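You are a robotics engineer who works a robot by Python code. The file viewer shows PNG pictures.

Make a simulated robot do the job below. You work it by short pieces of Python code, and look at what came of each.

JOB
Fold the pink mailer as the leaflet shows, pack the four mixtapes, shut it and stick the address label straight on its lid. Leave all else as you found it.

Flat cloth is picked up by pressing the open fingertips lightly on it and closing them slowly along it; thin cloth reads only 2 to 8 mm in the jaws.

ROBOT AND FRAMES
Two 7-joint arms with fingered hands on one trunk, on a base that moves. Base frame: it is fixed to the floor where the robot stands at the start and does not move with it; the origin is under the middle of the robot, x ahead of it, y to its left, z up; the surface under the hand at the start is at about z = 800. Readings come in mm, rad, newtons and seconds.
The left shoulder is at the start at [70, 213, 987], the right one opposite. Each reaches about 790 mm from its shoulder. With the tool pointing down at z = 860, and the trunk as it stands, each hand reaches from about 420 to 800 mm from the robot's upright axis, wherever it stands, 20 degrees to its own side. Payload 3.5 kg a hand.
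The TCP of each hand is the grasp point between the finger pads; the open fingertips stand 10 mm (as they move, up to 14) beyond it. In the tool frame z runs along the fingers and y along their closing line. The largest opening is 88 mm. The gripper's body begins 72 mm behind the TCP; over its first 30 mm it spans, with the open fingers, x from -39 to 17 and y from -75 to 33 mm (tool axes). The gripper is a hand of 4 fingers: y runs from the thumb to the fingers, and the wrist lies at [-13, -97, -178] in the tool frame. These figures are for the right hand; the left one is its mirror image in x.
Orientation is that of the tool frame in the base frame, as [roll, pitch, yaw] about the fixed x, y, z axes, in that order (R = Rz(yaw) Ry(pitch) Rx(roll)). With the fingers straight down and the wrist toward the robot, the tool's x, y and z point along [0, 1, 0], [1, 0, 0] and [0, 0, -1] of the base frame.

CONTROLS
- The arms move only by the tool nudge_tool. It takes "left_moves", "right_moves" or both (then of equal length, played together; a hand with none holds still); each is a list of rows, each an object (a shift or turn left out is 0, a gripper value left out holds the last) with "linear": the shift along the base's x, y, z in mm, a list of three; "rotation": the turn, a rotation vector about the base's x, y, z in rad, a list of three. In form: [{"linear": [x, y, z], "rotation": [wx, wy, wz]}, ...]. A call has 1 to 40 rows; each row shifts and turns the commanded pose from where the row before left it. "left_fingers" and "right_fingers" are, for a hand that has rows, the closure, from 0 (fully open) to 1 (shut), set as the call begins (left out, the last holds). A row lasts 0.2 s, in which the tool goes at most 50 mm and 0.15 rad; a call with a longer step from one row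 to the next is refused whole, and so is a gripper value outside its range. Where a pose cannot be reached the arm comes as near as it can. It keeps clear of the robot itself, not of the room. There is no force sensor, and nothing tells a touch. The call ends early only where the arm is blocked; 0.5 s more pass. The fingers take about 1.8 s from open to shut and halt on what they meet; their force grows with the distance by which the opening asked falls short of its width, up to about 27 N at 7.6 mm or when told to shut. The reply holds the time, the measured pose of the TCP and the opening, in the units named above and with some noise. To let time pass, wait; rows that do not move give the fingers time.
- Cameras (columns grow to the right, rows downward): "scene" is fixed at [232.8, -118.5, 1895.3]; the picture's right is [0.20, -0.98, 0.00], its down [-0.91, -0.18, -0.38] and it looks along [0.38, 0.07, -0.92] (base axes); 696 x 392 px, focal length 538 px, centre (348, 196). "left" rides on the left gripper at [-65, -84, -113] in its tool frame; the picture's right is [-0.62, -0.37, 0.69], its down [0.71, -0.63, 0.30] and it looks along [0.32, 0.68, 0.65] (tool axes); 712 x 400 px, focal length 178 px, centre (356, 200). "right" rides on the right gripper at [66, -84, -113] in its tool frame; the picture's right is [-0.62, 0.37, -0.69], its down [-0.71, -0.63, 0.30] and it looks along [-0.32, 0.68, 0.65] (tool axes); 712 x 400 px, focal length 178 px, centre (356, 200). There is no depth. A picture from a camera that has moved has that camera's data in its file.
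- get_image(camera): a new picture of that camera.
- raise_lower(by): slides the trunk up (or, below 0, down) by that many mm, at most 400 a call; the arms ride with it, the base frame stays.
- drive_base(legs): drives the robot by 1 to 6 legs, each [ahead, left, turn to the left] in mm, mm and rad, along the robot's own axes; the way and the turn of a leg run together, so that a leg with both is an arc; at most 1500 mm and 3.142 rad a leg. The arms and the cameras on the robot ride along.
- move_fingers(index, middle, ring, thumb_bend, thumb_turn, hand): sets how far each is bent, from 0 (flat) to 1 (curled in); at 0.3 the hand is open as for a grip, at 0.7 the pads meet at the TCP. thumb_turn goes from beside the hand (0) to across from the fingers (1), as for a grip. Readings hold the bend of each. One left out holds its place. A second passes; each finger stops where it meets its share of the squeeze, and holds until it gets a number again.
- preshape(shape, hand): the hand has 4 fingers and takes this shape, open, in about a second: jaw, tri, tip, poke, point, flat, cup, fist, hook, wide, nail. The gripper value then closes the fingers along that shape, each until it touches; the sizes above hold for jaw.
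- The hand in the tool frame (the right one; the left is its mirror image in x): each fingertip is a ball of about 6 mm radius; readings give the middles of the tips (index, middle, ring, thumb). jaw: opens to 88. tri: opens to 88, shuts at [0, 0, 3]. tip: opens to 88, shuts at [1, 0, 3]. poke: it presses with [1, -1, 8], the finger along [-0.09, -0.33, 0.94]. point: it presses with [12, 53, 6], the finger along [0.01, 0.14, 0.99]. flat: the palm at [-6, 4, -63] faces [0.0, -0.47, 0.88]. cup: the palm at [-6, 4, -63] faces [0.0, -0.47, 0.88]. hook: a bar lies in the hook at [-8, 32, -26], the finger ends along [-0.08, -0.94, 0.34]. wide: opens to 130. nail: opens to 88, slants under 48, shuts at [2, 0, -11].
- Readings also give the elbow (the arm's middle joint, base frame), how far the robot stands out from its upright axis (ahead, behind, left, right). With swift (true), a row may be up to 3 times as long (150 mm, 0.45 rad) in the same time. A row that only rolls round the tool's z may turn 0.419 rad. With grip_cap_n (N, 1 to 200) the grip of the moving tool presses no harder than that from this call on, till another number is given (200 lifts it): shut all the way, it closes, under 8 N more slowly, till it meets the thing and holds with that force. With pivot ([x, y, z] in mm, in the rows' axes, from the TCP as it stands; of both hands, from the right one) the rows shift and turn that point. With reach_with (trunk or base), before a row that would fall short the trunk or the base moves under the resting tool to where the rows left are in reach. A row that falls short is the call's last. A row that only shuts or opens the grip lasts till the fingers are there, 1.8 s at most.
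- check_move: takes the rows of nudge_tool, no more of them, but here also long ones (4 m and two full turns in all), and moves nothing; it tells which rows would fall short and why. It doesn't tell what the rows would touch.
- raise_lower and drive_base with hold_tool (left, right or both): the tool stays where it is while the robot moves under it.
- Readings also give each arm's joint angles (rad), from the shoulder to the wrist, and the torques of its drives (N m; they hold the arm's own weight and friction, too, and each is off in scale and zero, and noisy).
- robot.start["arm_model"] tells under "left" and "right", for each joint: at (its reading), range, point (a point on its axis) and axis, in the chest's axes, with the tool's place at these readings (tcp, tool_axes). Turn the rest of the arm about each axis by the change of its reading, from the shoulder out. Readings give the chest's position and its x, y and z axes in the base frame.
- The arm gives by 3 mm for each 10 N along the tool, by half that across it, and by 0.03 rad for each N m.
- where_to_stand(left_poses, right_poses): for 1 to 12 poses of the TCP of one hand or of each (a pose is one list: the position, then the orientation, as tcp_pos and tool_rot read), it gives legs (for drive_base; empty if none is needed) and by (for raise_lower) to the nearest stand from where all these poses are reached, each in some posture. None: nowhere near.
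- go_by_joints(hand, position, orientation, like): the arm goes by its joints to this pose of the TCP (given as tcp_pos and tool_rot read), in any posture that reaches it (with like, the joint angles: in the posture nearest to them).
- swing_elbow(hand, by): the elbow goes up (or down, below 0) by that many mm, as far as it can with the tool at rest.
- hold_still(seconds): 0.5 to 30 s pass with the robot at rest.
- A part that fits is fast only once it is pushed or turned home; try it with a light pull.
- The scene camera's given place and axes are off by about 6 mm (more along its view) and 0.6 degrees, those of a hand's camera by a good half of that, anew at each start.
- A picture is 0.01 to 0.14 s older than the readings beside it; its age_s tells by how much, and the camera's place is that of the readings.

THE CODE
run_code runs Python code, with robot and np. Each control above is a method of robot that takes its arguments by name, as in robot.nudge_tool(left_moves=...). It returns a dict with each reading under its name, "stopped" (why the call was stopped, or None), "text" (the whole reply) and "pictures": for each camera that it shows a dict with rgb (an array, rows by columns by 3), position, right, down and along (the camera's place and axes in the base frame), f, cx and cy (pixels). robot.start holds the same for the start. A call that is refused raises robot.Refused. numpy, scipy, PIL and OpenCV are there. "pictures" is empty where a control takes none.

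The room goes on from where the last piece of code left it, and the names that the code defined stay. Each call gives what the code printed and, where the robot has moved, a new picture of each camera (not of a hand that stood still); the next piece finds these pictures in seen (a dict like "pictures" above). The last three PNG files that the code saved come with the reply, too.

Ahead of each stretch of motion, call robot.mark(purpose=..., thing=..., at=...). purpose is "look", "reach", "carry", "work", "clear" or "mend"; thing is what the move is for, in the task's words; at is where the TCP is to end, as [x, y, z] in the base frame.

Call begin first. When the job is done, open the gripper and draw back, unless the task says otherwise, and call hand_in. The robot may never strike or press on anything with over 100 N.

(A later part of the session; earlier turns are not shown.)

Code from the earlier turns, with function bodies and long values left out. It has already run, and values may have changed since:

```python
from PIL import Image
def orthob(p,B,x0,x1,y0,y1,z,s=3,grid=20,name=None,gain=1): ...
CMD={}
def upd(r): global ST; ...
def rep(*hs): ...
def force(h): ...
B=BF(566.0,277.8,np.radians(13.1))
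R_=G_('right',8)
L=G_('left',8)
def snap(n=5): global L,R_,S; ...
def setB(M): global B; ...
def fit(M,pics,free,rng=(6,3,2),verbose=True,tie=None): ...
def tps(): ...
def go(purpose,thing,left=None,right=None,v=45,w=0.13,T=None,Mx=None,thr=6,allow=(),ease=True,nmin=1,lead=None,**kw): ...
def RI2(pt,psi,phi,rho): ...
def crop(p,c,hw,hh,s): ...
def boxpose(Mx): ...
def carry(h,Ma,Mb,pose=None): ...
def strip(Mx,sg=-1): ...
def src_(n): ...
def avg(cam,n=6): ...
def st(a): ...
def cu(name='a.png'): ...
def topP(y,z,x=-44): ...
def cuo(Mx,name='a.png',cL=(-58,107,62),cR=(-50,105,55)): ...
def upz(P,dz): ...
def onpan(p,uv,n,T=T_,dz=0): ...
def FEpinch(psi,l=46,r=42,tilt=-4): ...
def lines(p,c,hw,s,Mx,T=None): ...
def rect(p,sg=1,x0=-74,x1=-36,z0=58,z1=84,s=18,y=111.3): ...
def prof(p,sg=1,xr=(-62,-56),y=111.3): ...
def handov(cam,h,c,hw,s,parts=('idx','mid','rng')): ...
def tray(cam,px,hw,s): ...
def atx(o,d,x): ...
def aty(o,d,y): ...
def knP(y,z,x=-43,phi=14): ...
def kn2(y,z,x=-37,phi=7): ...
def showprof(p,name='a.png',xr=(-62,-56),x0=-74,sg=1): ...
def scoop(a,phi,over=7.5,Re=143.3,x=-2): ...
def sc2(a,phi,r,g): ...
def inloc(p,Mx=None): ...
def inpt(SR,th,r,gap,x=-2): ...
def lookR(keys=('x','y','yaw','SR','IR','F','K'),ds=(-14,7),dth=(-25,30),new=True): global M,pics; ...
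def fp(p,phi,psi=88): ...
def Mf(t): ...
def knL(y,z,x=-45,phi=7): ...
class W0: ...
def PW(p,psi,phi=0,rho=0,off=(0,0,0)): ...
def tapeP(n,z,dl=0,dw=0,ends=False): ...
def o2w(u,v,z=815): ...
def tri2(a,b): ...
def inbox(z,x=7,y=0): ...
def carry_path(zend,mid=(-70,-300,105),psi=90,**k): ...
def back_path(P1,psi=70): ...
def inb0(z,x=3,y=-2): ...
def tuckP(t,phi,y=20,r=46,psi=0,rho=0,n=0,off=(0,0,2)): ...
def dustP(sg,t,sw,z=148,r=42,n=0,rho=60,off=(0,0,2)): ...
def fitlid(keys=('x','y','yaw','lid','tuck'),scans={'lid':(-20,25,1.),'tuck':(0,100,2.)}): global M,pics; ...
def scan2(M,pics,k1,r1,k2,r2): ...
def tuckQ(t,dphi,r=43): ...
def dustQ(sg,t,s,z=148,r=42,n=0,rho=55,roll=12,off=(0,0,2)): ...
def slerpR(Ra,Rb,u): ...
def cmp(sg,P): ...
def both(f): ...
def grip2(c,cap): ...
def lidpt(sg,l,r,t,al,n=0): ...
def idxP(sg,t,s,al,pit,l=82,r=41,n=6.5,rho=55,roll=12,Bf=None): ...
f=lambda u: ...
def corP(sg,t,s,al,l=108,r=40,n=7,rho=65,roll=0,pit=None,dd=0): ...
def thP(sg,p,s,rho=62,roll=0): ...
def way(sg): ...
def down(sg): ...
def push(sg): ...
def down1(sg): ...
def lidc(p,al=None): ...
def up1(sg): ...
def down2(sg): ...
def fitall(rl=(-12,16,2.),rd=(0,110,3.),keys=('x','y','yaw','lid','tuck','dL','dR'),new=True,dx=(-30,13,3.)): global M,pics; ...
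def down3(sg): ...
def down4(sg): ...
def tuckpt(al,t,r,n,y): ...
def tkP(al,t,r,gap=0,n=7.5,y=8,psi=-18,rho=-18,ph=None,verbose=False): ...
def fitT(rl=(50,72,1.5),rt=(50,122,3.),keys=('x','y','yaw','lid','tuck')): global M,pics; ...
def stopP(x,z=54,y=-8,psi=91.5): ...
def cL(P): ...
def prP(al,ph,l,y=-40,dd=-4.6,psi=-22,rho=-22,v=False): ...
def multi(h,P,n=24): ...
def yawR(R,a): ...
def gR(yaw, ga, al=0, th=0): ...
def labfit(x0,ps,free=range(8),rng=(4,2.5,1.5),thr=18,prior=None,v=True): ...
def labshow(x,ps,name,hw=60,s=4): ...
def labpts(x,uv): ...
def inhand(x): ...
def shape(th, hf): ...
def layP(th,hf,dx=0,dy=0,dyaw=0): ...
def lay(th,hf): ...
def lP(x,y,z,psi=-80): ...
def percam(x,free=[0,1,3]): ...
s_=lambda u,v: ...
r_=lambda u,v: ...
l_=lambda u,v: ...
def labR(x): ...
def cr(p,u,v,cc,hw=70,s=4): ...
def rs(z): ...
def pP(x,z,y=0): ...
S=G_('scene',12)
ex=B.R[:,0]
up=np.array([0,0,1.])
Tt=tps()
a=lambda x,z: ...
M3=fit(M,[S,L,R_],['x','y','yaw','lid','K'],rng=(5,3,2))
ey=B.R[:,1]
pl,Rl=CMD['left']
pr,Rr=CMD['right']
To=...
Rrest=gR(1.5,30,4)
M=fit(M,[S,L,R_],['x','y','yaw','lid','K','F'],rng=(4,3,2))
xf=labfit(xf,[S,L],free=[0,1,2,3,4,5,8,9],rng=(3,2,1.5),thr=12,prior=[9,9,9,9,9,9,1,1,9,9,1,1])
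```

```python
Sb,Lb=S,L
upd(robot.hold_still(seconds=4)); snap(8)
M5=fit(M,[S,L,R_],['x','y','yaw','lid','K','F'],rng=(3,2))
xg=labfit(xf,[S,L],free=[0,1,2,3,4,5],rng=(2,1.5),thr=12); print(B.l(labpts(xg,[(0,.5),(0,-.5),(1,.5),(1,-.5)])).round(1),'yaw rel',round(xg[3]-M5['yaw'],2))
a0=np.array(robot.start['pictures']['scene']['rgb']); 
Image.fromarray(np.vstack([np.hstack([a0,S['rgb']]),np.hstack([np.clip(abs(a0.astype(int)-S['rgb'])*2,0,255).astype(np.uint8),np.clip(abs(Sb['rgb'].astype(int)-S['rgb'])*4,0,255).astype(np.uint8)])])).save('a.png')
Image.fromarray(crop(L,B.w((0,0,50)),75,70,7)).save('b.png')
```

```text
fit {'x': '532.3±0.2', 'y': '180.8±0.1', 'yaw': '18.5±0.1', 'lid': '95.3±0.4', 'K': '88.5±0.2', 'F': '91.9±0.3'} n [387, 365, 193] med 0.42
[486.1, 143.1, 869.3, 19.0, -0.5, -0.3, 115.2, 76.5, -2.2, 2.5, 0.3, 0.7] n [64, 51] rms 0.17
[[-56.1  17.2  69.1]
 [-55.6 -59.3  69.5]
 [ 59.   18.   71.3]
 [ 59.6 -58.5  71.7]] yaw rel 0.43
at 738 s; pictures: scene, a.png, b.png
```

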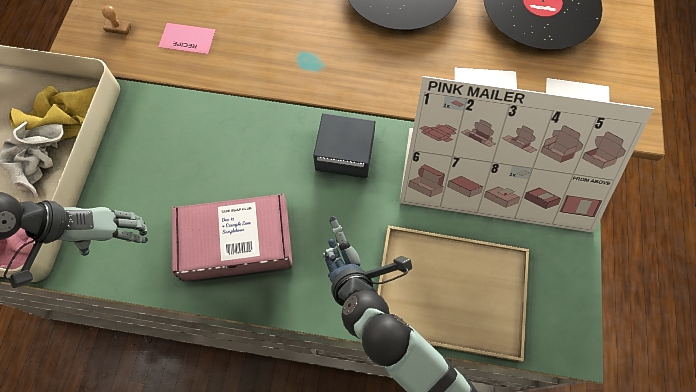

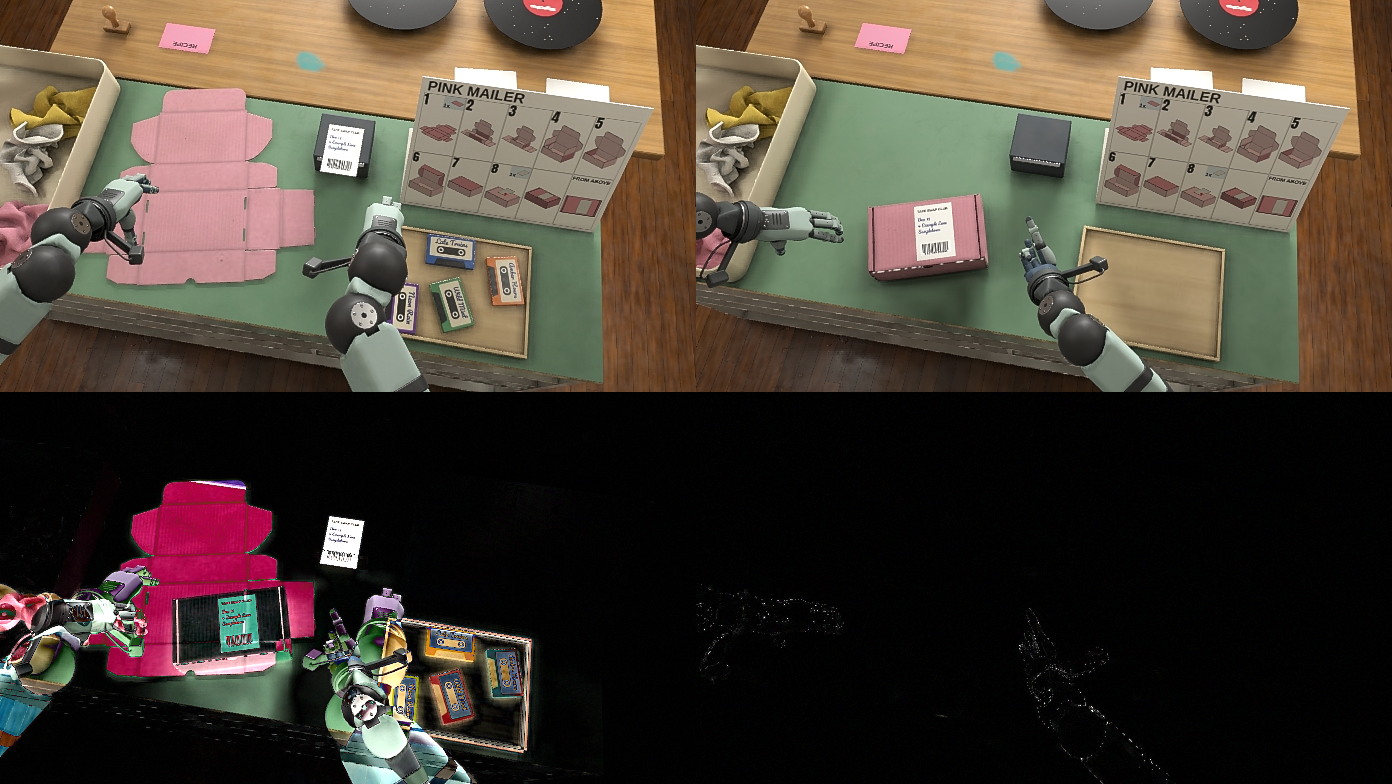

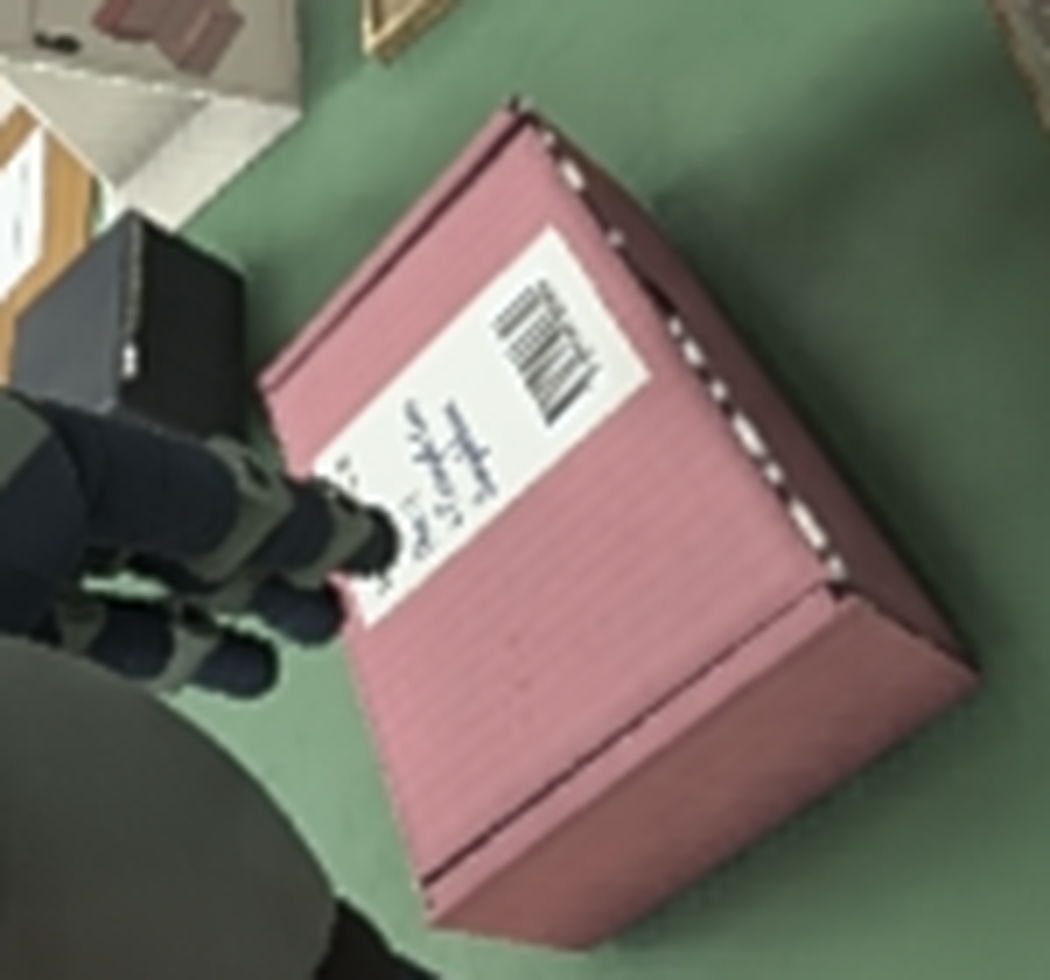

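Request:
hand_in()

```text
Handed in.
```

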